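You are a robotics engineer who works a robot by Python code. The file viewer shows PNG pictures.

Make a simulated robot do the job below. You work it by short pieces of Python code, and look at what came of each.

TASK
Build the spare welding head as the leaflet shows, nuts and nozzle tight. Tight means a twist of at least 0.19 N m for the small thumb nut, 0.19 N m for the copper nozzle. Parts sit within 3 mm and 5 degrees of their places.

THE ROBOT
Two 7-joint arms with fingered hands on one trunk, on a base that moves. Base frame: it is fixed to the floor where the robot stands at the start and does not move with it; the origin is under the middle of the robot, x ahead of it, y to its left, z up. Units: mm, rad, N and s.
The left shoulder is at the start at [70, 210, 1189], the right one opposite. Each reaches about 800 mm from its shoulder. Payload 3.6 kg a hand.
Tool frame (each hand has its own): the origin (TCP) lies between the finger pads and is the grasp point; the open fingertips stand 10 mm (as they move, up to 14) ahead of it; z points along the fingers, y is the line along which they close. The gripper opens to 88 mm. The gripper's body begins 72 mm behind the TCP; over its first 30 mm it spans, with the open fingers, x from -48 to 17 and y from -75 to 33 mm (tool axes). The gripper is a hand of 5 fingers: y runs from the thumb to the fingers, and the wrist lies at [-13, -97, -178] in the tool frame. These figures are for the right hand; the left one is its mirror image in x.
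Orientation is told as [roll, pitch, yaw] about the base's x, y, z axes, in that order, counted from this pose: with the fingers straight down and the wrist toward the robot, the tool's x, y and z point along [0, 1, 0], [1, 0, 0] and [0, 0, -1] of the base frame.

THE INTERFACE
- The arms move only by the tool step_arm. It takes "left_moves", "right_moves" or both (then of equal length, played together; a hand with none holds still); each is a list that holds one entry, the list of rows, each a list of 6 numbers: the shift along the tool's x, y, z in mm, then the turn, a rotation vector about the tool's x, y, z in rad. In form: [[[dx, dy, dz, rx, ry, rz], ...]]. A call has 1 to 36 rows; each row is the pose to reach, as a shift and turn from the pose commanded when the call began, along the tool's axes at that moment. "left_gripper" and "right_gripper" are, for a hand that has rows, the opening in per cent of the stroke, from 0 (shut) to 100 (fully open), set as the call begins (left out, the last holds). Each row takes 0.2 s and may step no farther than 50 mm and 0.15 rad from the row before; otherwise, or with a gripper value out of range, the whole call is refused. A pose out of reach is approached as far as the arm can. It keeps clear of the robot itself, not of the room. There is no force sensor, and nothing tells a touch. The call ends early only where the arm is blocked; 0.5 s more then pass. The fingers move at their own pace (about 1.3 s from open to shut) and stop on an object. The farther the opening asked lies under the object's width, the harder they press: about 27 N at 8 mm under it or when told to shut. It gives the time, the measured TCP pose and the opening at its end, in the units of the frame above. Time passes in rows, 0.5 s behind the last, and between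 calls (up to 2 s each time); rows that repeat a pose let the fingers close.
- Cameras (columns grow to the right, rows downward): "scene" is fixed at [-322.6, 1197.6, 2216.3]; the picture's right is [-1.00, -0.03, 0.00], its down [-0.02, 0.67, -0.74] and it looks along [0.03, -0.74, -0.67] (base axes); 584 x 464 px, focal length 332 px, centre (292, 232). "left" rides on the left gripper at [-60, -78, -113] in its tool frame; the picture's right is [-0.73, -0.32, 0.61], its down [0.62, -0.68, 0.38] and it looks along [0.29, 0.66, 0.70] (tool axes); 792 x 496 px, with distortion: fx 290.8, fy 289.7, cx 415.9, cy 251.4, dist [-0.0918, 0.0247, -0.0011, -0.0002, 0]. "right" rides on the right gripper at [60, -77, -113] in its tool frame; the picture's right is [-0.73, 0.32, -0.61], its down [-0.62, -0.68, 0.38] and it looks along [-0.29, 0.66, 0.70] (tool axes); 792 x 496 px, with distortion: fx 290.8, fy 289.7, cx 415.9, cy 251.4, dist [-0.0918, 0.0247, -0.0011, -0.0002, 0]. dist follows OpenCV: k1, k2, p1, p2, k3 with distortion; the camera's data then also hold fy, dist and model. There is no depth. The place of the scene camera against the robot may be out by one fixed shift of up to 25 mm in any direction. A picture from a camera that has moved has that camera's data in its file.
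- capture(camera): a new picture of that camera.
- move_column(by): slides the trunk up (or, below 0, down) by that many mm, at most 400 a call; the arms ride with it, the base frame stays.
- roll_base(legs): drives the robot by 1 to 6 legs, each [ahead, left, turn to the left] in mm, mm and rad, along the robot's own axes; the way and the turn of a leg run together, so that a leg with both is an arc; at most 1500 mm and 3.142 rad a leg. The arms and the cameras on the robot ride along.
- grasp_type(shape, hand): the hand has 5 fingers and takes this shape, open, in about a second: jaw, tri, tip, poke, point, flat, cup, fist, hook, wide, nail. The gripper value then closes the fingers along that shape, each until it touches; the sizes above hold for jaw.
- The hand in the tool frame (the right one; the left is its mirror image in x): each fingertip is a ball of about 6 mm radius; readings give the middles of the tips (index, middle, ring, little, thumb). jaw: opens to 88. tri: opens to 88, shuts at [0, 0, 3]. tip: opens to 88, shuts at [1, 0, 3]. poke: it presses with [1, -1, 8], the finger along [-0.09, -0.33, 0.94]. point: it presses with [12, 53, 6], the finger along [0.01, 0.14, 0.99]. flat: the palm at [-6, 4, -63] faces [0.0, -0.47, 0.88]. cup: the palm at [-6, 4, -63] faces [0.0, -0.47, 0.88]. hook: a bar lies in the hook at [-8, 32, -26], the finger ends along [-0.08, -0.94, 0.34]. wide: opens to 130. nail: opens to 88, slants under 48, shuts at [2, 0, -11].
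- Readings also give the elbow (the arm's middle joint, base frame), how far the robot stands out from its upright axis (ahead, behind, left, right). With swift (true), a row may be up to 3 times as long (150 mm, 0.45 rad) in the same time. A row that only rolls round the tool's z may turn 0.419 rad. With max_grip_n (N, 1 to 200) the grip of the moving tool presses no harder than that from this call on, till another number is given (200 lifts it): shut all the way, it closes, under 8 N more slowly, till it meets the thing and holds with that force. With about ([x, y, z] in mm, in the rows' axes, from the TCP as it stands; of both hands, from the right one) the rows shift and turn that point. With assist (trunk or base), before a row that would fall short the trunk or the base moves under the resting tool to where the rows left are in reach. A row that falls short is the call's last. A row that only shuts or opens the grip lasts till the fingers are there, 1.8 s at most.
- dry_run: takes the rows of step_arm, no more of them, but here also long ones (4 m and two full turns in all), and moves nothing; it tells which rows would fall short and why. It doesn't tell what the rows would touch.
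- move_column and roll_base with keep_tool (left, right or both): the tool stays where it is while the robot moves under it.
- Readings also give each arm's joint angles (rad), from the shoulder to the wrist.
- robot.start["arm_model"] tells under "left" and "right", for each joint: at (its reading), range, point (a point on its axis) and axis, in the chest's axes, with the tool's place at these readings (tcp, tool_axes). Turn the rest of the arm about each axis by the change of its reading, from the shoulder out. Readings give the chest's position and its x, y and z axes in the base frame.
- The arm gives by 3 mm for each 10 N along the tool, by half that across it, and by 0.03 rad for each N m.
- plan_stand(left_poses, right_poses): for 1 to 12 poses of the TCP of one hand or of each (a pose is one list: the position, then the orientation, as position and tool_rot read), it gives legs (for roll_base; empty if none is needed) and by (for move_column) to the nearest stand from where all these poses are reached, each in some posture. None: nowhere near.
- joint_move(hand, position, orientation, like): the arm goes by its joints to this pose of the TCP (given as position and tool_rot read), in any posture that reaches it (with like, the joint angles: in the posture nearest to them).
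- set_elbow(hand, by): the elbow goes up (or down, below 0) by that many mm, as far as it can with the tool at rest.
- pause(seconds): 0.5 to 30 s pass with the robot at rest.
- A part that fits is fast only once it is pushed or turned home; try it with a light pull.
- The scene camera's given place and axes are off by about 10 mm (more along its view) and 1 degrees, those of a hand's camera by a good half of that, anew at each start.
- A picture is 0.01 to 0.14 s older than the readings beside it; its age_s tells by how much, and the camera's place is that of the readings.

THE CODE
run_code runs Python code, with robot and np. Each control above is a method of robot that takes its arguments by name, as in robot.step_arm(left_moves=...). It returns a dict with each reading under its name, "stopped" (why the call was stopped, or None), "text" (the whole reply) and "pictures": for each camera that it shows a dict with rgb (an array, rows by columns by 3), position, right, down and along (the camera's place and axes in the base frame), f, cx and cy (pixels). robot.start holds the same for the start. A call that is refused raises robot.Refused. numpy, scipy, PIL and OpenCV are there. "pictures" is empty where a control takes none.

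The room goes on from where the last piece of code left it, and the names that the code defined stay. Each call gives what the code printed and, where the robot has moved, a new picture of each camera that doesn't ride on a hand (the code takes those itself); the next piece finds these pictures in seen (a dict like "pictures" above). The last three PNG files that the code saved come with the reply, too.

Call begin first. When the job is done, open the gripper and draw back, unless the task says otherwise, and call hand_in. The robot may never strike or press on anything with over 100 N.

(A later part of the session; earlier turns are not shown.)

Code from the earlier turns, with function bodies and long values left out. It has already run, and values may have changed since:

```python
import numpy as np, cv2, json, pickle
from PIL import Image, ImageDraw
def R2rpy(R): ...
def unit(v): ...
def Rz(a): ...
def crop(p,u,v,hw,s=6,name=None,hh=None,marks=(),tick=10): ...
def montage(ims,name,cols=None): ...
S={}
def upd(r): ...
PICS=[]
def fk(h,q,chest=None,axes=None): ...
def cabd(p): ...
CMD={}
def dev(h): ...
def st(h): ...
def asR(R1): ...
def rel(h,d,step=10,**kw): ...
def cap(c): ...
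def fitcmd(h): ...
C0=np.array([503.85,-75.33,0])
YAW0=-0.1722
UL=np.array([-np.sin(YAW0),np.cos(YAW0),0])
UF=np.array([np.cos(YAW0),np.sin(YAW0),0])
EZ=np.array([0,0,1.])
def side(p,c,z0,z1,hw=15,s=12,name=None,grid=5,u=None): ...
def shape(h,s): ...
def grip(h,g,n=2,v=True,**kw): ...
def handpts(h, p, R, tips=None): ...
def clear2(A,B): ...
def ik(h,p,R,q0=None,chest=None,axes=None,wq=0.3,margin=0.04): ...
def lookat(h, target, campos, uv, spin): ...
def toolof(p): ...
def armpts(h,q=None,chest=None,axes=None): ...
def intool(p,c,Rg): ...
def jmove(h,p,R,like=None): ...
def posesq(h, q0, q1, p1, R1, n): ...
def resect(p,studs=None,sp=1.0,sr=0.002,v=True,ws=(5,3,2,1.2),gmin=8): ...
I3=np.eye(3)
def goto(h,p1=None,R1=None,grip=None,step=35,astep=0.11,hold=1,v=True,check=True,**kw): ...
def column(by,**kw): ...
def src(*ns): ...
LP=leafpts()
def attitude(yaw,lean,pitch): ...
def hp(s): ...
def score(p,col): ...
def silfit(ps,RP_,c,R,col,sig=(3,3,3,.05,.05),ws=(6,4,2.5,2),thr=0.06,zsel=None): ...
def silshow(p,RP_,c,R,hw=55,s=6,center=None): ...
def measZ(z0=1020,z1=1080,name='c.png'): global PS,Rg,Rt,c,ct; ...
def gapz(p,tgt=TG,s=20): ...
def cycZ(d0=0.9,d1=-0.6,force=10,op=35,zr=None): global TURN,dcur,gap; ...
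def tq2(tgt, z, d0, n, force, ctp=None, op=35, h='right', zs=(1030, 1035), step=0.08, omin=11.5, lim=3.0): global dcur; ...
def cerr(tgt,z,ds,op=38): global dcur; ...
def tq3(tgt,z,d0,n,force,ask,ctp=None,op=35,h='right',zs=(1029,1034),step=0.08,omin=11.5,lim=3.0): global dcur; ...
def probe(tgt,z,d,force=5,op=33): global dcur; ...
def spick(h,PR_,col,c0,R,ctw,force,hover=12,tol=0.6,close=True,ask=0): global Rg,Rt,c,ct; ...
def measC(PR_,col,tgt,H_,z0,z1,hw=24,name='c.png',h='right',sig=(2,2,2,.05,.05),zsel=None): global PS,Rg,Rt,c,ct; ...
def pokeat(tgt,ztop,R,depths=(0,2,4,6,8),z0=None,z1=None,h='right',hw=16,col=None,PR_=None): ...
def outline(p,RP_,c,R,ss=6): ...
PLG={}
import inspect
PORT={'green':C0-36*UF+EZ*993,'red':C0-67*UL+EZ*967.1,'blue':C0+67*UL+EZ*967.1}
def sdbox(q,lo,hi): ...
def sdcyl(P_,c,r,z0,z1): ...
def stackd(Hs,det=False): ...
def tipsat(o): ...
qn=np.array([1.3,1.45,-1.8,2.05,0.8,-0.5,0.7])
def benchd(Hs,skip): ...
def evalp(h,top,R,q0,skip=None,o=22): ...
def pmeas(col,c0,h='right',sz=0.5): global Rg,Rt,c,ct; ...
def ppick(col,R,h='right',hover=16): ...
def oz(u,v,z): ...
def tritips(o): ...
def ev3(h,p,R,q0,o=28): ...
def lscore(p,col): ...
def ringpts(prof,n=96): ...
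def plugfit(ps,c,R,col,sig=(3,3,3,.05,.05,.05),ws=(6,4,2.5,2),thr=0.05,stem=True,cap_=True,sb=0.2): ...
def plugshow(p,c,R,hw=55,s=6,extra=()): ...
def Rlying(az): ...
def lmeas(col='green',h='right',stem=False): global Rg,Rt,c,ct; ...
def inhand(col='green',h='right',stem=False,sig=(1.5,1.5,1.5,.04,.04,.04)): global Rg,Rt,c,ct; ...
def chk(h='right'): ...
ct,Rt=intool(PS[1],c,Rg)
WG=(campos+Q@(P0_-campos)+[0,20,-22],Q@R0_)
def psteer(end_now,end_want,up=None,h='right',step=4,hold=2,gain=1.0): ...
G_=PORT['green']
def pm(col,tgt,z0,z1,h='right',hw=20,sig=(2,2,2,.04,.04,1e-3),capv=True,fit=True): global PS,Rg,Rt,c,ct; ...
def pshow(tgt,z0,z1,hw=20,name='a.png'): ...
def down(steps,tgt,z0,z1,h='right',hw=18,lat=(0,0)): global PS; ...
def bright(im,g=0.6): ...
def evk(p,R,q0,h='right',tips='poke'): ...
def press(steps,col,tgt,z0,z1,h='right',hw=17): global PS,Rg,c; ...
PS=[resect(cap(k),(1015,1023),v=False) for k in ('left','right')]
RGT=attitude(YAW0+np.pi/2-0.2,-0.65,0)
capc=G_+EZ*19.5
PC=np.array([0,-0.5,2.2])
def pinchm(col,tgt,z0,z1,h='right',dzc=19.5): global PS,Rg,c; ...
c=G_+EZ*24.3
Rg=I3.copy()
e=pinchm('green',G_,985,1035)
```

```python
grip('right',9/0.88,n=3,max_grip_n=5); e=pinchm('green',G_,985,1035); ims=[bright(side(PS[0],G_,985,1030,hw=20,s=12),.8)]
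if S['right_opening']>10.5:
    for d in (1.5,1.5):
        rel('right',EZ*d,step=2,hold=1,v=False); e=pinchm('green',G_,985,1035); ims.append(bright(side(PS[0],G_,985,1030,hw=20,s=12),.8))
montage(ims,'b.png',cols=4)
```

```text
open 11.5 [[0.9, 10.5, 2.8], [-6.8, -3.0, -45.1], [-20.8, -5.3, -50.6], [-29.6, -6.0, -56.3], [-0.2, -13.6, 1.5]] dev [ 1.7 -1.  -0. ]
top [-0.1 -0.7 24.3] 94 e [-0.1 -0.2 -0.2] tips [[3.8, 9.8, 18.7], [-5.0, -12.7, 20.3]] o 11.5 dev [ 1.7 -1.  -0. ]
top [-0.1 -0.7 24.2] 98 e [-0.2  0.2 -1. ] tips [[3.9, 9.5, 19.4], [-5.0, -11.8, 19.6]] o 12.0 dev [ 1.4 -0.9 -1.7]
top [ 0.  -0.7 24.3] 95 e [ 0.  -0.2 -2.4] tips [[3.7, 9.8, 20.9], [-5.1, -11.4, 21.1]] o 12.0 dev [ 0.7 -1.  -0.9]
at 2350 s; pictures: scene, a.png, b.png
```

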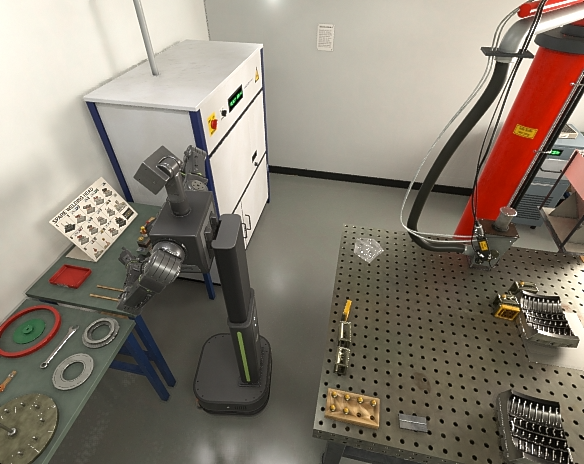

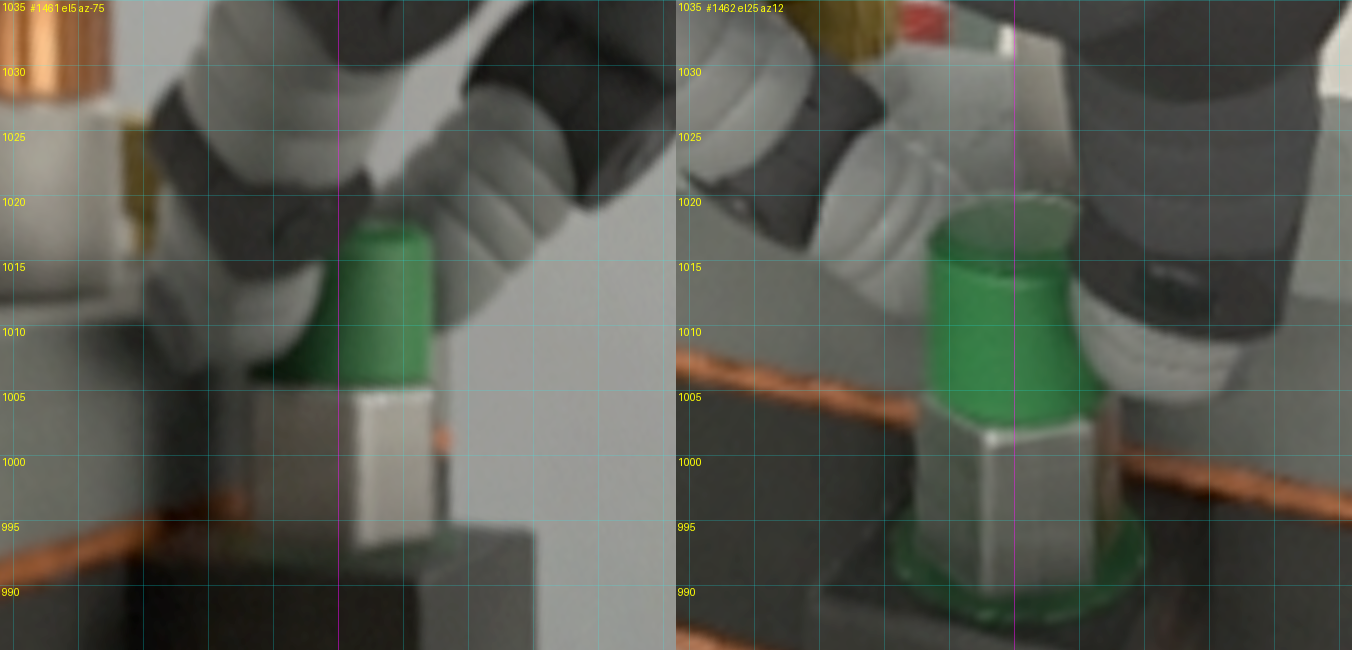

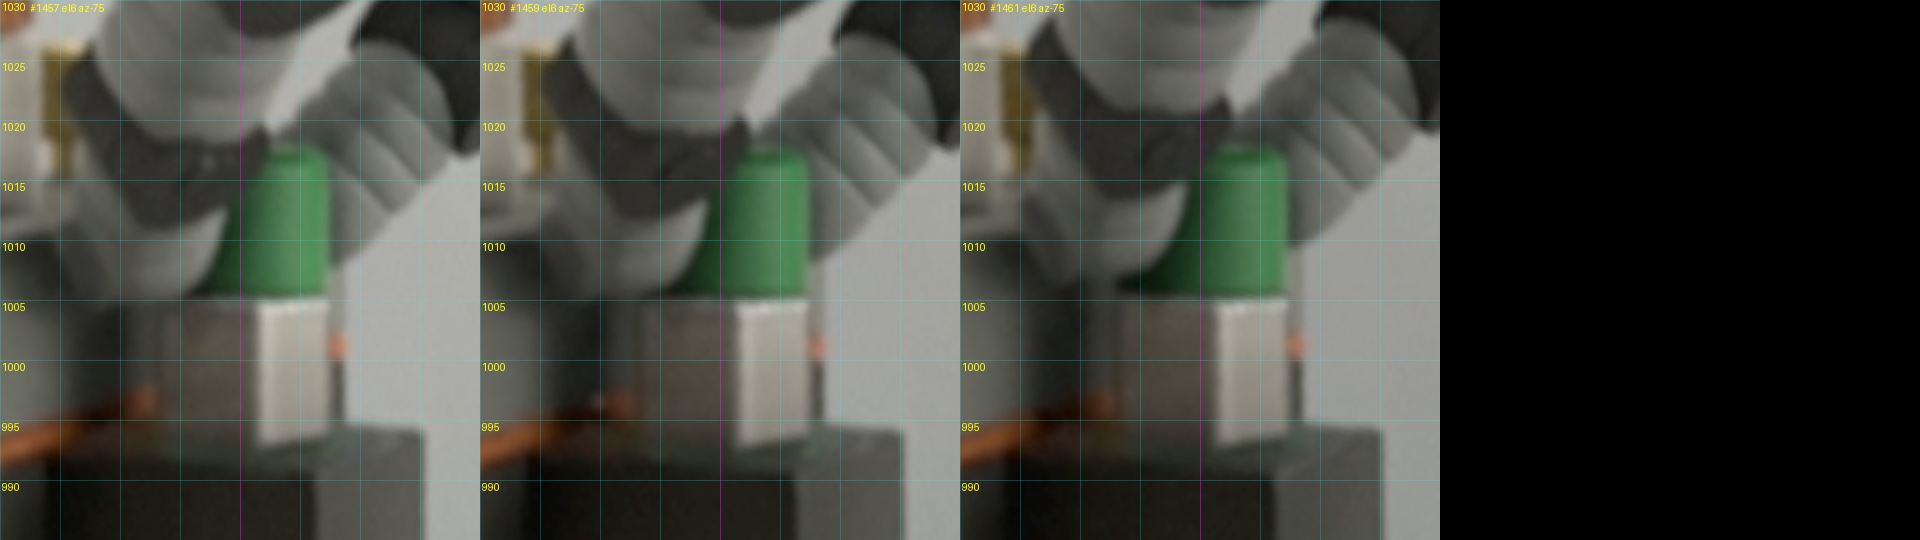

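```python
grip('right',20/0.88,n=2,max_grip_n=20); rel('right',EZ*20,step=6,hold=0,v=False); goto('right',np.array([430,-75,1050.]),RGT,step=15,hold=1)
PORT['green']=C0-36*UF+EZ*993.5
PS=[resect(cap('left'),(1015,1023),v=False)]; c,Rg,info=plugfit(PS,G_+EZ*24.3,I3,'green',sig=(.5,.5,2,.02,.02,1e-3),stem=False); print(c-G_,Rg[:,2],info)
def wi(h,p,R,bn,cz,q0,tips=None,others=()):
    bs=np.array(S['robot x, y, heading']); ch=np.array(S['chest position']); R=asR(R); p=np.array(p,float)
    Q=Rz(bn[2]-bs[2]); o0=np.r_[bs[:2],ch[2]]; o1=np.r_[bn[:2],cz]
    q,e=ik(h,Q.T@(p-o1)+o0,Q.T@R,q0=q0,margin=0.1); A=armpts(h,q); A=((A[0]-o0)@Q.T+o1,A[1]); H=handpts(h,p,R,tips=tips)
    d=dict(e=round(e,1),q=np.round(q,2).tolist(),st=round(min(stackd(A),stackd(H))),cab=round(min(cabd(a)-r for a,r in zip(*A))),z=round(min((A[0][:,2]-A[1]).min(),(H[0][:,2]-H[1]).min())))
    if others: d['oth']=round(min(clear2(a,b) for a in (A,H) for b in others))
    return d,H,A
RRD=attitude(YAW0,0.22,0)
for bn,cz in (((58,266,0),1290),((58,200,0),1330),((58,150,0),1330),((100,200,0),1330),((100,200,-0.3),1330),((100,250,-0.4),1330)):
    print(bn,cz,'pick',wi('right',PLG['red']-EZ*4,RRD,bn,cz,qn,tipsat(22))[0],'place',wi('right',PORT['red']+EZ*22,RRD,bn,cz,qn,tipsat(22))[0])
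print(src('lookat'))
```

```text
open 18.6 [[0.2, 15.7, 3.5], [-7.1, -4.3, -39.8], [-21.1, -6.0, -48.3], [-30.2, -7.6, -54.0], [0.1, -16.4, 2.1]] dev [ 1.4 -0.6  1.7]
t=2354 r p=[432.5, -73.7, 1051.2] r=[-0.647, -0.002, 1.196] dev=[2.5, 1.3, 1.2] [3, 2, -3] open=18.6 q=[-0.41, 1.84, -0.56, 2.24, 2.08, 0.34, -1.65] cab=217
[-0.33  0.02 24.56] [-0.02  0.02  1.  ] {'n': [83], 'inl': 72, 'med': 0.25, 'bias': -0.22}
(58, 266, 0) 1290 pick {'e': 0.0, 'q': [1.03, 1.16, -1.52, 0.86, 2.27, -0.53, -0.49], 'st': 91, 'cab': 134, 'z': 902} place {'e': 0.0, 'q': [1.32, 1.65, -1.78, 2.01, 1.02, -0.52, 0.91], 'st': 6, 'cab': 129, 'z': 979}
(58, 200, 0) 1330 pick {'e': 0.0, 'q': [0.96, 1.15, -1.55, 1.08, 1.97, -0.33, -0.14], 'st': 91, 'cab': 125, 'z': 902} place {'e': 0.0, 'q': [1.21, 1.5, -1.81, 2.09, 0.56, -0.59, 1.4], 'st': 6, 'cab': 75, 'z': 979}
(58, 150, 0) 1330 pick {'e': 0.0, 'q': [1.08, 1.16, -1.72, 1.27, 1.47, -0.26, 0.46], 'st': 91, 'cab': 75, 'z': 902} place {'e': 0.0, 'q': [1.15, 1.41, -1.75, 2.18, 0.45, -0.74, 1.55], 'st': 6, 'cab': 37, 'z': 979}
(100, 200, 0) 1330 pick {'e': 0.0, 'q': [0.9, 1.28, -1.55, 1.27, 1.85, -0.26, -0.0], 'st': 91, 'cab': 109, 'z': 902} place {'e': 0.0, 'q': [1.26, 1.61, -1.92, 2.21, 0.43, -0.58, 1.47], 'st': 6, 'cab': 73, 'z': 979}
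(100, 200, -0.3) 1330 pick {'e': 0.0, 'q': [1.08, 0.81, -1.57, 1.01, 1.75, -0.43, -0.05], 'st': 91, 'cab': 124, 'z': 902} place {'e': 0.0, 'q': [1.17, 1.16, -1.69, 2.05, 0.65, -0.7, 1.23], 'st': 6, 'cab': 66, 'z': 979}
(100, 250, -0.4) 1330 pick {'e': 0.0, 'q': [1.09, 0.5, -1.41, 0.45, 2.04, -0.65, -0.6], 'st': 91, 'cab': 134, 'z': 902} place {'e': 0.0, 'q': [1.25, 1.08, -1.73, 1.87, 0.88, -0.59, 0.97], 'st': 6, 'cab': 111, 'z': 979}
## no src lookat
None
at 2353 s; pictures: scene
```

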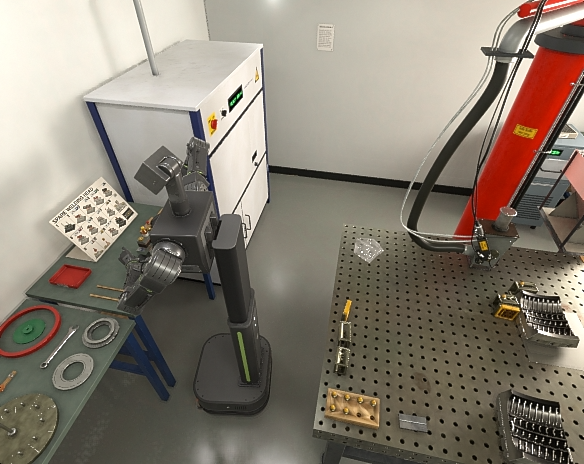

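```python
d,HR_,AR_=wi('right',PORT['red']+EZ*30,RRD,(58,266,0),1290,qn,tipsat(22))
ql=np.array(S['left_joint angles'])
BASEP=(np.array([C0+a*UF+b*UL+EZ*884 for a in np.linspace(-55,55,8) for b in np.linspace(-85,85,12)]),np.full(96,10.))
def wsearch(h,tgt,azs,dists,els,bn,cz,others,uvs,spins,q0s,zmin=905,cmin=22):
    out=[]
    for az in azs:
      best=[]
      for d in dists:
        for el in els:
          cpos=np.array(tgt)+d*np.array([-np.cos(az)*np.cos(el),-np.sin(az)*np.cos(el),np.sin(el)])
          for uv in uvs:
            for sp in spins:
                p,R=lookat(h,tgt,cpos,uv,sp); H=handpts(h,p,R)
                onb=(H[0]-C0)@UF+H[1]>-135
                if onb.any() and (H[0][onb,2]-H[1][onb]).min()<zmin: continue
                cc=min([stackd(H),clear2(H,BASEP)]+[clear2(H,o) for o in others])
                if cc<cmin: continue
                for q0 in q0s:
                    r,H,A=wi(h,p,R,bn,cz,q0,others=others)
                    if r['e']<0.5 and r['oth']>=cmin and r['st']>=cmin: best.append((d,-cc,az,el,uv,sp,p,R,r)); break
        if best: break
      best.sort(key=lambda o:o[:2])
      for o in best[:3]: print(len(out),round(az,2),'d',o[0],'c',round(-o[1]),o[3:6],o[6].round(0),R2rpy(o[7]),o[8]); out.append(o)
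    return out
import time; t0=time.time()
WRS=wsearch('left',PORT['red']+EZ*5,(-0.55,-0.17,0.2,0.5),(140,170,200,230),(0.1,0.25),(58,266,0),1290,(HR_,AR_),((700,150),(700,330),(560,70),(400,60),(650,250)),np.arange(-1.5,1.6,0.5),(ql,np.array([0.9,0.3,-1.2,1.3,0.,-0.5,0])))
print(time.time()-t0)
```

```text
0 -0.55 d 230 c 27 (0.1, (700, 330), np.float64(1.5)) [ 423.  -33. 1075.] [ 1.24 -1.22 -1.59] {'e': 0.0, 'q': [0.38, -0.29, -1.52, 1.29, 1.37, 1.03, -1.67], 'st': 67, 'cab': 467, 'z': 951, 'oth': 27}
19.475104331970215
at 2353 s; pictures: none, as the robot has not moved
```

```python
ALL=[]
for bn,cz in (((58,266,0),1240),((58,235,0),1240)):
    d,HR_,AR_=wi('right',PORT['red']+EZ*30,RRD,bn,cz,qn,tipsat(22)); print(bn,cz,d,wi('right',PLG['red']-EZ*4,RRD,bn,cz,qn,tipsat(22))[0])
    W_=wsearch('left',PORT['red']+EZ*5,(-0.5,-0.3,-0.1,0.1),(160,190,220,250),(0.15,0.3),bn,cz,(HR_,AR_),((740,130),(750,250),(740,380),(650,80)),np.arange(-1.2,1.7,0.4),(ql,))
    ALL.append(W_)
```

```text
(58, 266, 0) 1240 {'e': 0.0, 'q': [1.4, 1.72, -1.66, 2.08, 1.2, -0.69, 0.77], 'st': 6, 'cab': 126, 'z': 987} {'e': 0.0, 'q': [1.08, 1.26, -1.44, 1.01, 2.04, -0.6, -0.29], 'st': 91, 'cab': 134, 'z': 902}
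(58, 235, 0) 1240 {'e': 0.0, 'q': [1.41, 1.69, -1.67, 2.16, 1.08, -0.73, 0.93], 'st': 6, 'cab': 97, 'z': 987} {'e': 0.0, 'q': [1.15, 1.29, -1.55, 1.17, 1.91, -0.53, -0.09], 'st': 91, 'cab': 134, 'z': 902}
0 -0.5 d 220 c 63 (0.15, (740, 380), np.float64(1.6000000000000003)) [ 439.   -7. 1056.] [-0.81 -1.36  0.5 ] {'e': 0.0, 'q': [0.34, -0.26, -1.46, 1.44, 1.4, 1.25, -1.41], 'st': 63, 'cab': 462, 'z': 898, 'oth': 67}
1 -0.5 d 220 c 62 (0.15, (750, 250), np.float64(1.2000000000000004)) [ 437.    3. 1054.] [ 0.37 -1.26 -0.47] {'e': 0.0, 'q': [0.25, -0.3, -1.41, 1.5, 1.49, 1.24, -1.86], 'st': 70, 'cab': 452, 'z': 896, 'oth': 62}
2 -0.5 d 220 c 56 (0.3, (740, 380), np.float64(1.6000000000000003)) [ 451.  -14. 1072.] [-0.38 -1.26  0.09] {'e': 0.0, 'q': [0.34, -0.29, -1.4, 1.54, 1.6, 1.19, -1.63], 'st': 61, 'cab': 460, 'z': 902, 'oth': 56}
at 2353 s; pictures: none, as the robot has not moved
```

```python
ALL=[]; t0=time.time()
seeds=(ql,np.array([0.3,-0.2,-1.2,1.2,-1.5,0.5,0]),np.array([0.3,-0.2,-1.2,1.2,0,-0.5,2.0]))
for bn,cz in (((58,266,0),1240),):
    d,HR_,AR_=wi('right',PORT['red']+EZ*30,RRD,bn,cz,qn,tipsat(22))
    W_=wsearch('left',PORT['red']+EZ*5,(-0.5,-0.25),(160,200),(0.1,0.3),bn,cz,(HR_,AR_),((700,130),(700,330),(500,60),(250,80)),np.r_[np.arange(2.0,3.2,0.5),np.arange(-2.9,-1.3,0.5)],seeds)
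    ALL.append(W_)
print(time.time()-t0)
```

```text
6.475342273712158
at 2353 s; pictures: none, as the robot has not moved
```

```python
ALL=[]
for bn,cz in (((58,266,0),1270),):
    d,HR_,AR_=wi('right',PORT['red']+EZ*30,RRD,bn,cz,qn,tipsat(22))
    W_=wsearch('left',PORT['red']+EZ*5,(-0.55,-0.5,-0.45,-0.4),(220,240,260,280),(0.22,0.32),bn,cz,(HR_,AR_),((700,330),(740,380),(750,250),(700,420),(690,230)),np.arange(0.8,2.3,0.2),(ql,),cmin=35)
```

```text
0 -0.55 d 240 c 74 (0.22, (740, 380), np.float64(1.5999999999999999)) [ 434.    2. 1068.] [-0.57 -1.32  0.22] {'e': 0.0, 'q': [0.36, -0.29, -1.5, 1.38, 1.5, 1.25, -1.41], 'st': 75, 'cab': 480, 'z': 933, 'oth': 74}
1 -0.55 d 240 c 70 (0.22, (700, 420), np.float64(2.1999999999999997)) [ 436.   -6. 1066.] [-0.97 -1.28  0.51] {'e': 0.0, 'q': [0.38, -0.29, -1.5, 1.34, 1.46, 1.22, -1.21], 'st': 70, 'cab': 480, 'z': 935, 'oth': 72}
2 -0.55 d 240 c 69 (0.22, (700, 330), np.float64(0.8)) [ 439.   11. 1034.] [-0.71 -1.08  0.39] {'e': 0.3, 'q': [0.31, -0.3, -1.48, 1.37, 1.64, 1.31, -1.31], 'st': 69, 'cab': 478, 'z': 931, 'oth': 96}
3 -0.5 d 260 c 80 (0.22, (740, 380), np.float64(1.5999999999999999)) [ 410.    9. 1073.] [-0.57 -1.32  0.27] {'e': 0.0, 'q': [0.25, -0.3, -1.49, 1.42, 1.4, 1.26, -1.46], 'st': 98, 'cab': 474, 'z': 925, 'oth': 80}
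4 -0.5 d 260 c 79 (0.22, (700, 330), np.float64(1.0)) [ 414.    8. 1057.] [-0.37 -1.21  0.08] {'e': 0.0, 'q': [0.27, -0.3, -1.5, 1.45, 1.55, 1.28, -1.55], 'st': 94, 'cab': 474, 'z': 927, 'oth': 79}
5 -0.5 d 260 c 77 (0.22, (700, 420), np.float64(2.1999999999999997)) [ 412.    1. 1071.] [-0.97 -1.28  0.56] {'e': 0.0, 'q': [0.3, -0.29, -1.51, 1.38, 1.41, 1.26, -1.28], 'st': 90, 'cab': 476, 'z': 928, 'oth': 77}
at 2353 s; pictures: none, as the robot has not moved
```

```python
WRD=W_[4][6],W_[4][7]; QWRD=W_[4][8]['q']; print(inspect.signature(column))
goto('left',WG[0]+[-20,60,60],WG[1],step=25,hold=0)
goto('right',np.array([430,-150,1060.]),attitude(0.7,-0.4,0),step=25,hold=0); chk()
goto('right',np.array([470,-230,1060.]),attitude(0.2,-0.1,0),step=25,hold=0); chk()
goto('right',np.array([550,-280,1050.]),RRD,step=25,hold=0); chk()
```

```text
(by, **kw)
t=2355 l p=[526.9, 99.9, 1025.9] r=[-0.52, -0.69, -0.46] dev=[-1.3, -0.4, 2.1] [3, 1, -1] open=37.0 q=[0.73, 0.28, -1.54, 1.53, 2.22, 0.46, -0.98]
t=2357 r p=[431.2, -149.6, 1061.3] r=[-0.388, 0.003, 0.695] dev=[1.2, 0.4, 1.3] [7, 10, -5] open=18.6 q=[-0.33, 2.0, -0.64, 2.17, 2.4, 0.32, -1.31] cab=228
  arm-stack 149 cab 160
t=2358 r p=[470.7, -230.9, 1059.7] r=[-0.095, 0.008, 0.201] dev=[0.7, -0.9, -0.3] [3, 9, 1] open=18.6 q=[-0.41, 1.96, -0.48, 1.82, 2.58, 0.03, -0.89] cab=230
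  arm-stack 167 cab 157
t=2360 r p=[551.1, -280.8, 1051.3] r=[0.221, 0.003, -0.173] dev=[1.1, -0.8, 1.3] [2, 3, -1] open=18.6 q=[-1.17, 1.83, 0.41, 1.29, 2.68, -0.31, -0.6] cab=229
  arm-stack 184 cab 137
at 2360 s; pictures: scene
```

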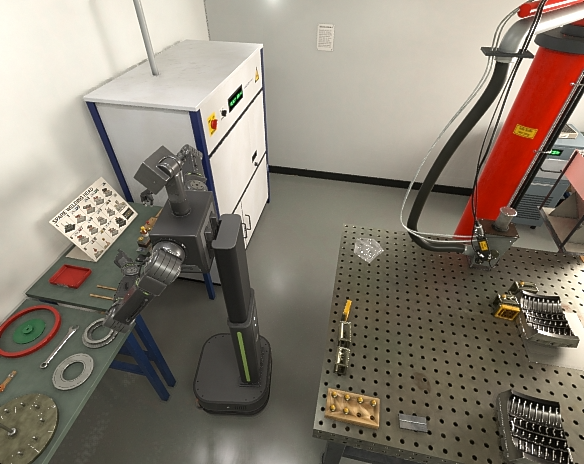

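```python
def jcheck(h,p,R,like):
    q1,e=ik(h,p,R,q0=np.array(like),wq=0.05,margin=0.12); q0=np.array(S[h+'_joint angles']); P=posesq(h,q0,q1,np.array(p,float),R,12)
    cab=min(min(cabd(a)-r for a,r in zip(*armpts(h,q0+(q1-q0)*s))) for s in np.linspace(0,1,13))
    ast=min(stackd(armpts(h,q0+(q1-q0)*s)) for s in np.linspace(0,1,13))
    Hs=[handpts(h,a[0],a[1]) for a in P]
    print('e',round(e,1),np.round(q1,2),'cab',round(cab),'arm-stack',round(ast),'hand-stack',round(min(stackd(x) for x in Hs)),'low',round(min((x[0][:,2]-x[1]).min() for x in Hs)),'leaf',round(min(clear2(x,LP) for x in Hs)),'range',np.array([a[0] for a in P]).min(0).round(),np.array([a[0] for a in P]).max(0).round())
    return q1
q1=jcheck('right',np.array([550,-280,1040.]),RRD,[0.9,1.5,-1.6,1.3,2.0,-0.3,-0.1])
```

```text
e 0.0 [ 1.    1.41 -1.5   1.26  2.04 -0.45 -0.23] cab 68 arm-stack 177 hand-stack 133 low 1023 leaf 199 range [ 484. -361. 1034.] [ 550. -280. 1078.]
at 2360 s; pictures: none, as the robot has not moved
```

```python
pT=np.array([545,-270,1020.]); qq=np.array(S['right_joint angles']); QS=[]
for q1v in (-1.0,-0.5,0.0,0.5,1.0):
    seed=qq.copy(); d=q1v-seed[0]; seed[0]+=d; seed[2]-=d
    if q1v==-1.0: seed[1]=1.6
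    qq,e=ik('right',pT,RRD,q0=seed,wq=0.3,margin=0.1); A=armpts('right',qq); QS.append(qq); print(np.round(qq,2),round(e,1),round(min(cabd(a)-r for a,r in zip(*A))))
prev=np.array(S['right_joint angles'])
for q_ in QS:
    print(round(min(min(cabd(a)-r for a,r in zip(*armpts('right',prev+(q_-prev)*s))) for s in np.linspace(0,1,9))),end=' '); prev=q_
```

```text
[-1.05  1.87  0.2   1.42  2.76 -0.14 -0.63] 20.2 158
[-1.05  1.87  0.2   1.42  2.76 -0.14 -0.63] 20.2 158
[-1.05  1.87  0.2   1.42  2.76 -0.14 -0.63] 20.2 158
[ 0.88  1.4  -1.42  1.28  2.01 -0.4  -0.21] 0.0 145
[ 0.98  1.4  -1.53  1.28  2.06 -0.38 -0.23] 0.0 145
137 158 158 84 145
at 2360 s; pictures: none, as the robot has not moved
```

```python
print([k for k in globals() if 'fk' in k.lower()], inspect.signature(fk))
for z in (1040,1000,970):
  for x,y in ((500,-260),(530,-270),(470,-240)):
    pT=np.array([x,y,z],float); qa,ea=ik('right',pT,RRD,q0=np.array([-0.9,1.6,0.2,1.4,2.2,-0.3,-0.3]),wq=0.3,margin=0.1); qb,eb=ik('right',pT,RRD,q0=np.array([0.8,1.55,-1.5,1.4,2.2,-0.3,-0.3]),wq=0.3,margin=0.1)
    cm=min(min(cabd(a)-r for a,r in zip(*armpts('right',qa+(qb-qa)*s))) for s in np.linspace(0,1,9))
    print(pT,np.round(qa,2),round(ea),np.round(qb,2),round(eb),round(cm))
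```

```text
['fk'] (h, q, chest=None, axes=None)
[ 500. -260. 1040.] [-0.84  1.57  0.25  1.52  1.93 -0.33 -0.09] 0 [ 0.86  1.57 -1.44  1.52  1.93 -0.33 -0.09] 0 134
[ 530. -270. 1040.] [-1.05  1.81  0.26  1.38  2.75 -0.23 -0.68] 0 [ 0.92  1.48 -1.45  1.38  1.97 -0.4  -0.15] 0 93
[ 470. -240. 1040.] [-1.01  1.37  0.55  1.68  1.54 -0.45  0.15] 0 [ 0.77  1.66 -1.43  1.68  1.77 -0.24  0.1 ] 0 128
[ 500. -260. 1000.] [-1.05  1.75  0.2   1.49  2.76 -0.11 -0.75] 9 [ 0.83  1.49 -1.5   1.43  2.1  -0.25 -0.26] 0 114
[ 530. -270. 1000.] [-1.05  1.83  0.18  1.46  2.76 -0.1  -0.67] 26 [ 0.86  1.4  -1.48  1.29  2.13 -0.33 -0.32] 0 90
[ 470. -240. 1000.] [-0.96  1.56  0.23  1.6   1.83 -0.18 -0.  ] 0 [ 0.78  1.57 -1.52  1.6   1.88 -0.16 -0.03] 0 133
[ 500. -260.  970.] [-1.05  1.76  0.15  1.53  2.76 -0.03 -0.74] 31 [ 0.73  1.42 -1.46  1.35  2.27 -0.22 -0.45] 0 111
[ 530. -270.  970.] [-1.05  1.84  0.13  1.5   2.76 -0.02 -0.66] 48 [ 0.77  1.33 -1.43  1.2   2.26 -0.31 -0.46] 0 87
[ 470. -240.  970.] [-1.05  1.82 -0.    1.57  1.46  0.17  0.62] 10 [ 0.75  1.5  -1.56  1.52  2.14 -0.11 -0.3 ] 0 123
at 2360 s; pictures: none, as the robot has not moved
```

```python
pT=np.array([500,-260,1040.])
jcheck('right',pT,RRD,[-0.84,1.57,0.25,1.52,1.93,-0.33,-0.09])
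jmove('right',pT,RRD,like=[-0.84,1.57,0.25,1.52,1.93,-0.33,-0.09]); chk()
jmove('right',pT,RRD,like=[0.86,1.57,-1.44,1.52,1.93,-0.33,-0.09]); chk()
goto('right',np.array([560,-280,990.]),RRD,step=25,hold=0); chk()
```

```text
e 0.0 [-0.84  1.57  0.25  1.52  1.93 -0.33 -0.09] cab 134 arm-stack 171 hand-stack 118 low 1030 leaf 209 range [ 500. -281. 1040.] [ 544. -260. 1050.]
right cmd-meas [-0.64  1.82  1.67] [-2.21 -3.31  1.74] rms 0.3568415836276045
t=2361 r p=[500.7, -262.0, 1038.3] r=[0.221, 0.003, -0.175] dev=[0.6, -1.8, -1.7] [2, 3, -2] open=18.6 q=[-0.86, 1.58, 0.25, 1.52, 1.95, -0.32, -0.1] cab=208
  arm-stack 170 cab 134
right cmd-meas [-0.04  0.82 -0.63] [-1.86 -1.34  1.74] rms 0.3568415836275847
t=2364 r p=[500.1, -261.0, 1040.6] r=[0.221, 0.001, -0.175] dev=[0.0, -0.8, 0.6] [2, 1, -2] open=18.6 q=[-0.84, 1.56, 0.26, 1.53, 1.9, -0.34, -0.07] cab=205
  arm-stack 171 cab 133
t=2367 r p=[560.0, -280.1, 991.9] r=[0.223, 0.003, -0.173] dev=[0.0, -0.1, 1.9] [3, 2, -1] open=18.6 q=[0.24, 1.08, -0.32, 1.11, 1.52, -0.72, -0.23] cab=249
  arm-stack 151 cab 138
at 2367 s; pictures: scene
```

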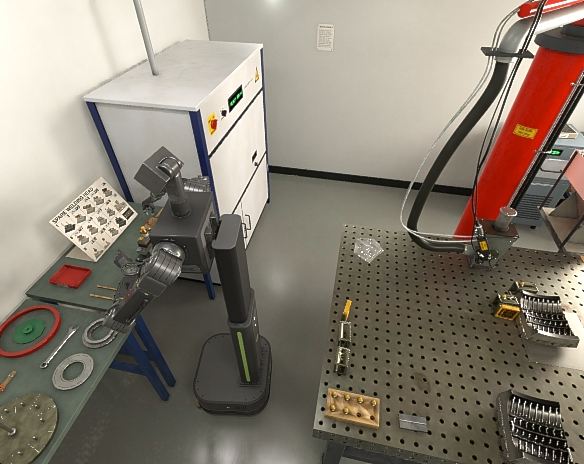

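```python
column(-118,keep_tool='both'); print(S['chest position']); 
for h in ('left','right'): CMD[h]=fitcmd(h); print(st(h))
chk()
goto('right',PLG['red']+np.array([0,0,35.]),RRD,grip=28/0.88,step=15,hold=2); chk()
p=cap('right'); c,Rg,info=plugfit([p],PLG['red']+[0,0,0.7],I3,'red',sig=(3,3,0.7,1e-3,1e-3,1e-3),stem=False); print(c,info,S['right_fingertips'])
montage([Image.fromarray(p['rgb']),plugshow(p,c,Rg,hw=55,s=4.5)],'a.png')
```

```text
chest [63.2, 264.0, 1273.0] None
left cmd-meas [0.28 0.37 0.8 ] [-4.27 -0.6   1.39] rms 0.4508517354631935
right cmd-meas [ 1.2   0.58 -0.99] [-2.27 -2.19 -1.79] rms 0.34733830407066185
[63.2, 264.0, 1273.0]
left cmd-meas [0.28 0.37 0.8 ] [-4.27 -0.6   1.39] rms 0.4508517354631935
t=2369 l p=[527.5, 99.6, 1024.4] r=[-0.52, -0.69, -0.46] dev=[-0.3, -0.4, -0.8] [4, 1, -1] open=37.0 q=[1.03, 0.35, -1.63, 1.85, 2.72, 0.67, -1.23]
right cmd-meas [ 1.2   0.58 -0.99] [-2.27 -2.19 -1.79] rms 0.34733830407066185
t=2369 r p=[559.8, -280.6, 991.6] r=[0.222, 0.003, -0.171] dev=[-1.2, -0.6, 1.0] [2, 2, 2] open=18.6 q=[0.18, 1.33, -0.24, 1.36, 1.57, -0.83, -0.0] cab=218
  arm-stack 152 cab 137
t=2371 r p=[601.4, -291.3, 951.3] r=[0.222, 0.003, -0.171] dev=[-0.6, -0.6, 1.0] [2, 3, 1] open=26.3 q=[0.5, 1.08, -0.35, 1.04, 1.44, -0.92, -0.19] cab=260
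  arm-stack 148 cab 133
[ 599.6  -290.77  916.15] {'n': [42], 'inl': 40, 'med': 0.14, 'bias': 0.13} [[-0.2, 19.8, 3.4], [-7.1, -4.3, -39.8], [-20.9, -5.6, -46.9], [-30.7, -6.9, -51.7], [-0.7, -20.6, 1.4]]
at 2371 s; pictures: scene, a.png
```

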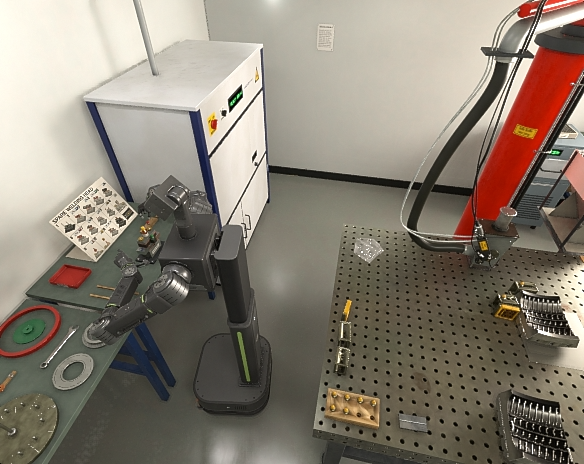

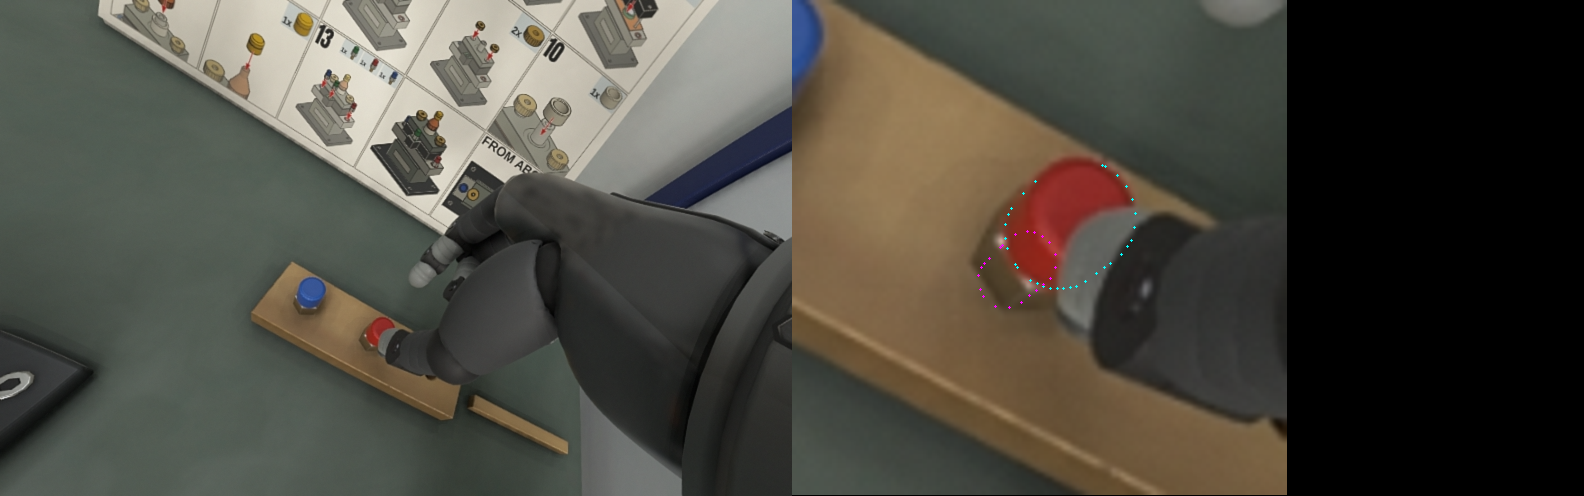

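```python
PC=np.array([0.3,-1.0,2.4]); ZT=916.0
def pmeas(col,h='right',sz=0.6,depth=7.5):
    global c,Rg,ct,Rt
    p=cap(h); c,Rg,info=plugfit([p],np.r_[c[:2],ZT],I3,col,sig=(3,3,sz,1e-3,1e-3,1e-3),stem=False); t,Rr=toolof(p); ct,Rt=intool(p,c,Rg)
    e=c-EZ*depth-(t+Rr@PC); side_=np.cross(Rr[:,1],EZ); print('c',c,'e: across',round(e@side_,2),'along',round(e@Rr[:,1],2),'z',round(e[2],2),info); return p,e
p,e=pmeas('red'); rel('right',e+EZ*14,step=8,hold=2,v=False); p,e=pmeas('red')
if np.linalg.norm(e[:2])>0.8: rel('right',np.r_[e[:2],-2],step=3,hold=1,v=False); p,e=pmeas('red')
rel('right',e*[0.7,0.7,1],step=4,hold=2,v=False); p,e=pmeas('red')
if np.linalg.norm(e)>0.8: rel('right',e*0.8,step=3,hold=2,v=False); p,e=pmeas('red')
print(st('right')); montage([Image.fromarray(p['rgb']),plugshow(p,c,Rg,hw=55,s=5)],'a.png')
```

```text
c [ 599.61 -290.77  916.12] e: across 1.17 along -0.57 z -39.96 {'n': [43], 'inl': 41, 'med': 0.22, 'bias': 0.11}
c [ 599.89 -290.88  916.14] e: across -0.61 along -0.12 z -12.1 {'n': [81], 'inl': 72, 'med': 0.19, 'bias': 0.08}
c [ 600.95 -290.31  916.37] e: across 0.67 along 0.87 z -1.07 {'n': [81], 'inl': 77, 'med': 0.21, 'bias': 0.22}
c [ 598.87 -291.81  916.27] e: across 0.09 along -0.0 z 0.79 {'n': [77], 'inl': 71, 'med': 0.25, 'bias': 0.14}
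t=2375 r p=[601.2, -291.6, 909.5] r=[0.222, 0.003, -0.169] dev=[-0.4, 0.3, -1.9] [2, 3, 3] open=26.3 q=[0.49, 1.01, -0.35, 0.94, 1.44, -0.86, -0.29] cab=270
at 2375 s; pictures: scene, a.png
```

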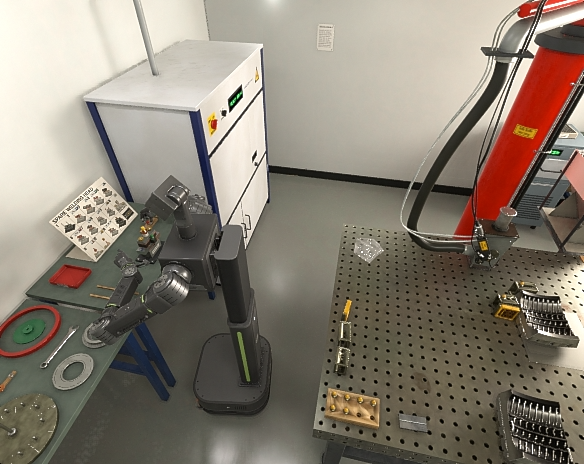

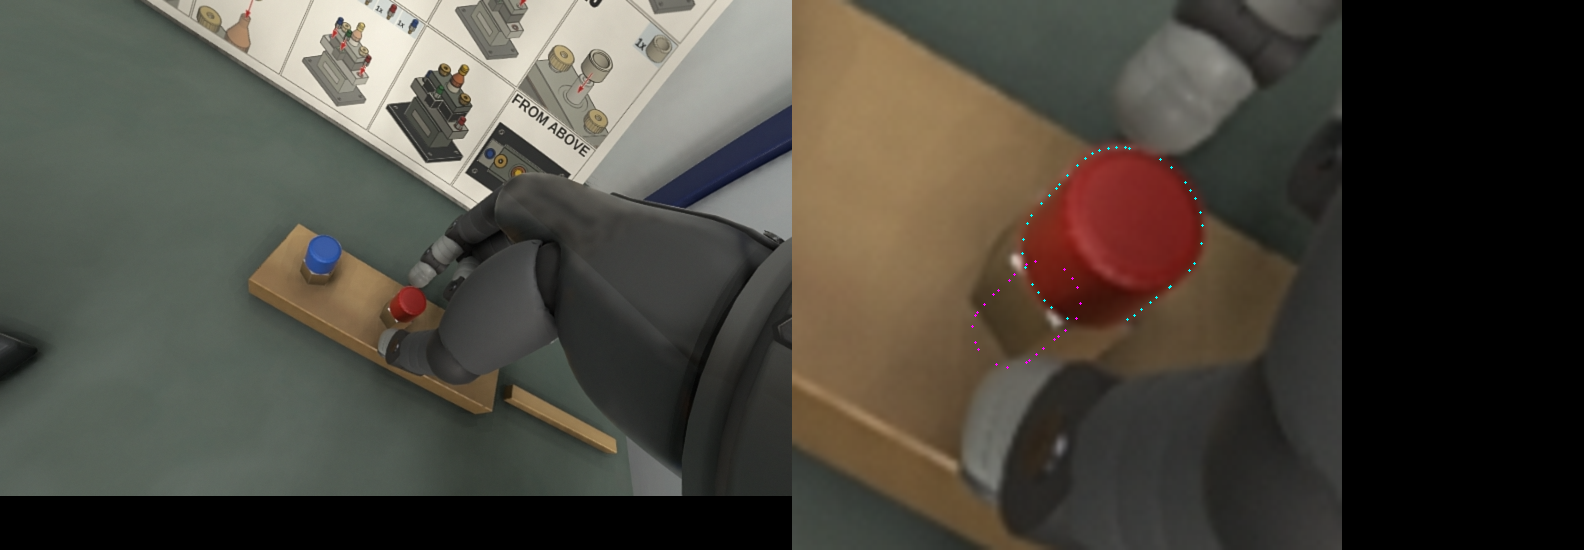

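```python
grip('right',8/0.88,n=3,max_grip_n=6); p=inhand('red',sig=(1.5,1.5,1.0,.03,.03,1e-3)); dn=Rt[:,2]*-1
def axoff(h='right'):
    T_=np.array(S[h+'_fingertips'])[[0,4]]; dn=-Rt[:,2]; m=T_.mean(0)-ct; u=unit(np.cross(T_[0]-T_[1],dn))
    print('tips depth',((T_-ct)@dn).round(1),'across',round(m@u,2),'gap',round(np.linalg.norm(T_[0]-T_[1]),1))
axoff(); montage([plugshow(p,c,Rg,hw=55,s=6)],'a.png')
```

```text
open 9.1 [[1.3, 7.6, 2.6], [-7.2, -3.5, -46.3], [-20.7, -5.3, -53.5], [-30.1, -6.4, -56.6], [0.0, -13.2, 1.5]] dev [-0.1 -0.  -1.6]
ct [ 2.55 -0.5  -6.01] [ 0.23  0.01 -0.97] {'n': [65], 'inl': 63, 'med': 0.15, 'bias': 0.04} open 9.1
tips depth [8.6 8. ] across 0.16 gap 20.9
at 2377 s; pictures: scene, a.png
```

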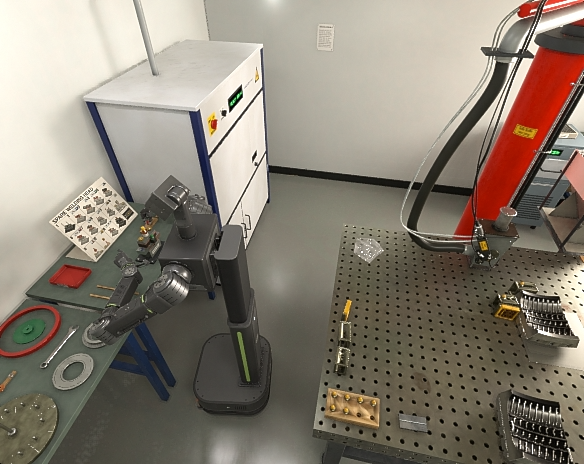

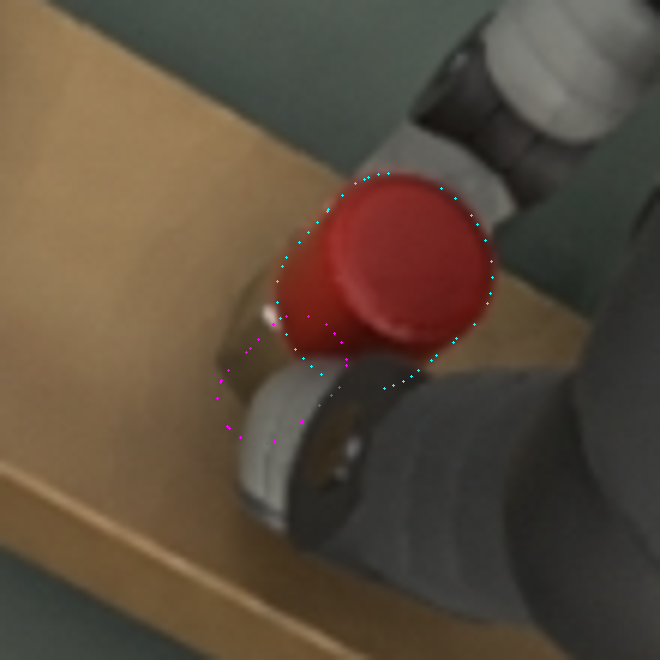

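```python
ims=[]
for dz in (4,3,0):
    if dz: rel('right',EZ*dz,step=2,hold=2,v=False)
    else: upd(robot.pause(seconds=2))
    p=inhand('red',sig=(1,1,1,.04,.04,1e-3)); axoff(); print(c,S['right_fingertips'][0],S['right_fingertips'][4]); ims.append(crop(p,400,308,40,s=7))
montage(ims,'a.png',cols=3)
```

```text
ct [ 3.3   0.4  -6.49] [ 0.25  0.05 -0.97] {'n': [73], 'inl': 67, 'med': 0.16, 'bias': 0.08} open 8.0
tips depth [10.3 10.4] across -0.2 gap 21.2
[ 601.82 -291.74  921.24] [1.1, 8.6, 4.0] [-0.3, -12.5, 2.6]
ct [ 3.6   0.07 -6.6 ] [ 0.26  0.07 -0.96] {'n': [72], 'inl': 65, 'med': 0.16, 'bias': 0.1} open 7.6
tips depth [10.2 10.6] across -0.29 gap 22.1
[ 601.56 -289.78  926.09] [1.1, 8.6, 4.0] [-0.1, -13.4, 2.4]
ct [ 3.89 -0.08 -6.78] [ 0.26  0.08 -0.96] {'n': [69], 'inl': 65, 'med': 0.12, 'bias': 0.09} open 8.7
tips depth [10.4 10.1] across -0.31 gap 22.3
[ 601.45 -289.51  926.34] [1.1, 8.6, 4.0] [0.6, -13.6, 1.7]
at 2381 s; pictures: scene, a.png
```

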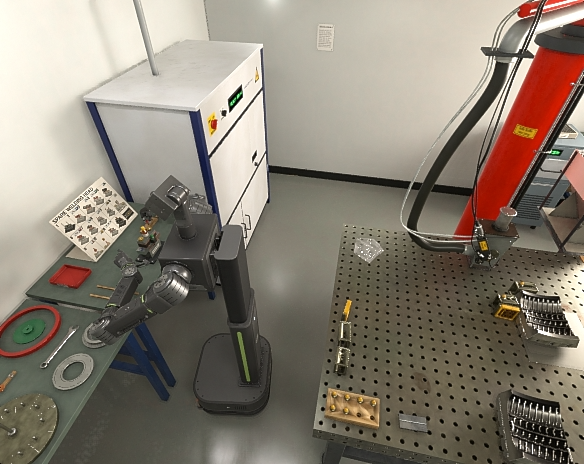

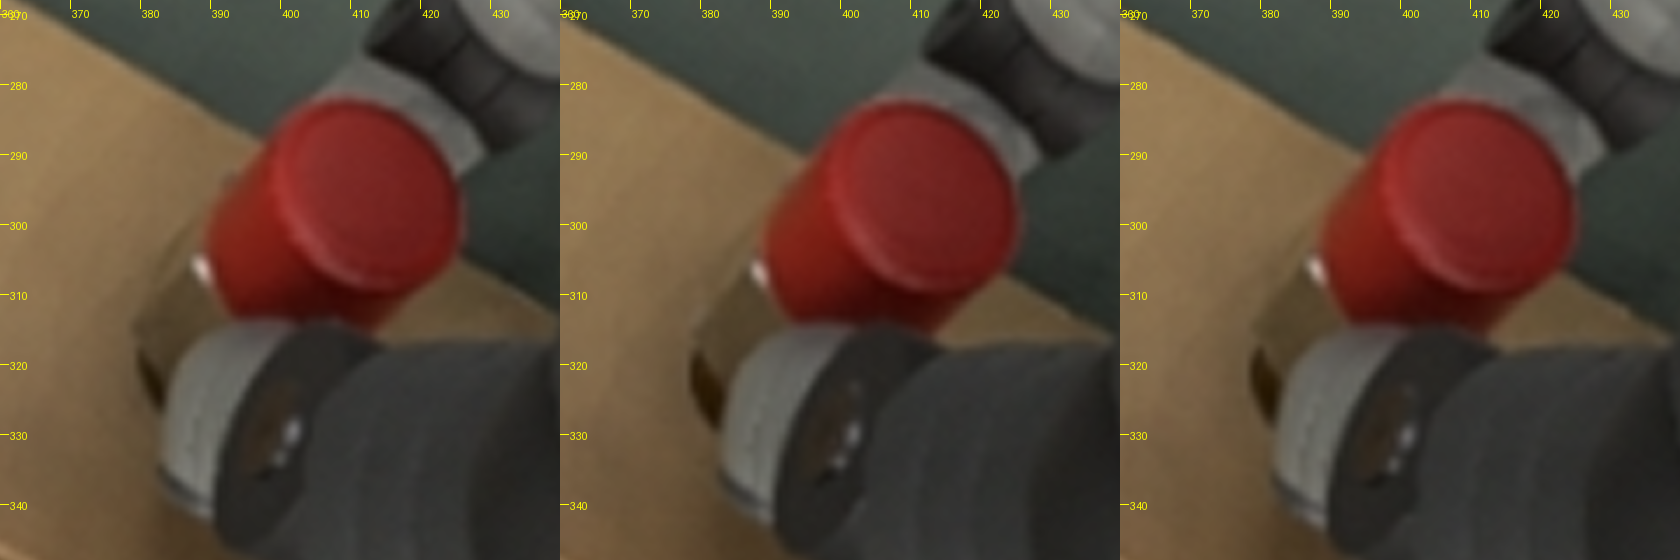

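```python
def cen(p,col,box=(375,275,440,320)):
    s=lscore(p,col)[box[1]:box[3],box[0]:box[2]]; thr=0.5*np.percentile(s,90); w=np.clip((s-0.7*thr)/(0.6*thr),0,1); yy,xx=np.mgrid[:s.shape[0],:s.shape[1]]
    return np.round([(w*xx).sum()/w.sum()+box[0],(w*yy).sum()/w.sum()+box[1],w.sum()],2)
for q in PICS[-4:]: print(q['id'],cen(q,'red'))
for k in range(3):
    upd(robot.pause(seconds=2)); p=cap('right'); print(cen(p,'red'),S['right_opening'],S['right_fingertips'][0],S['right_fingertips'][4])
crop(p,400,308,40,s=7,name='a.png')
```

```text
1469 [ 404.21  299.08 1025.46]
1470 [404.81 298.14 999.55]
1471 [404.53 298.78 992.58]
1472 [404.42 298.65 983.81]
[403.77 298.51 965.26] 7.5 [1.1, 8.6, 4.0] [-0.6, -13.4, 3.3]
[403.47 298.24 960.07] 7.5 [1.7, 8.9, 4.2] [-0.6, -13.6, 2.9]
[402.54 299.9  979.88] 8.0 [1.7, 8.9, 4.2] [-0.6, -13.6, 2.9]
at 2387 s; pictures: scene, a.png
```

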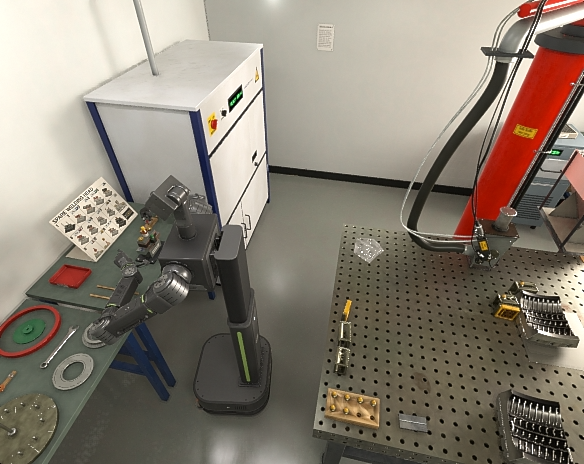

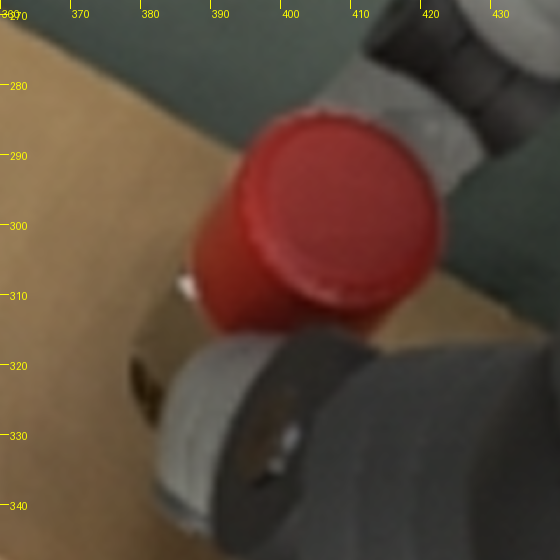

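```python
rel('right',-EZ*7,step=3,hold=1,v=False); p=cap('right'); ims=[crop(p,400,308,40,s=7)]; print(cen(p,'red'))
grip('right',24/0.88,n=2); c=np.array([600,-291,916.]); p,e=pmeas('red'); ims.append(crop(p,400,308,40,s=7)); montage(ims,'a.png'); print(ct)
```

```text
[ 403.66  298.96 1000.15]
open 22.9 [[0.3, 18.0, 4.3], [-6.9, -2.2, -40.6], [-21.1, -6.1, -46.9], [-31.3, -7.2, -52.0], [-0.5, -19.5, 2.6]] dev [-1.5 -0.7  0.1]
c [ 600.92 -291.77  916.44] e: across -0.36 along -0.36 z -0.87 {'n': [79], 'inl': 74, 'med': 0.23, 'bias': 0.26}
[ 2.11 -1.39 -3.99]
at 2390 s; pictures: scene, a.png
```

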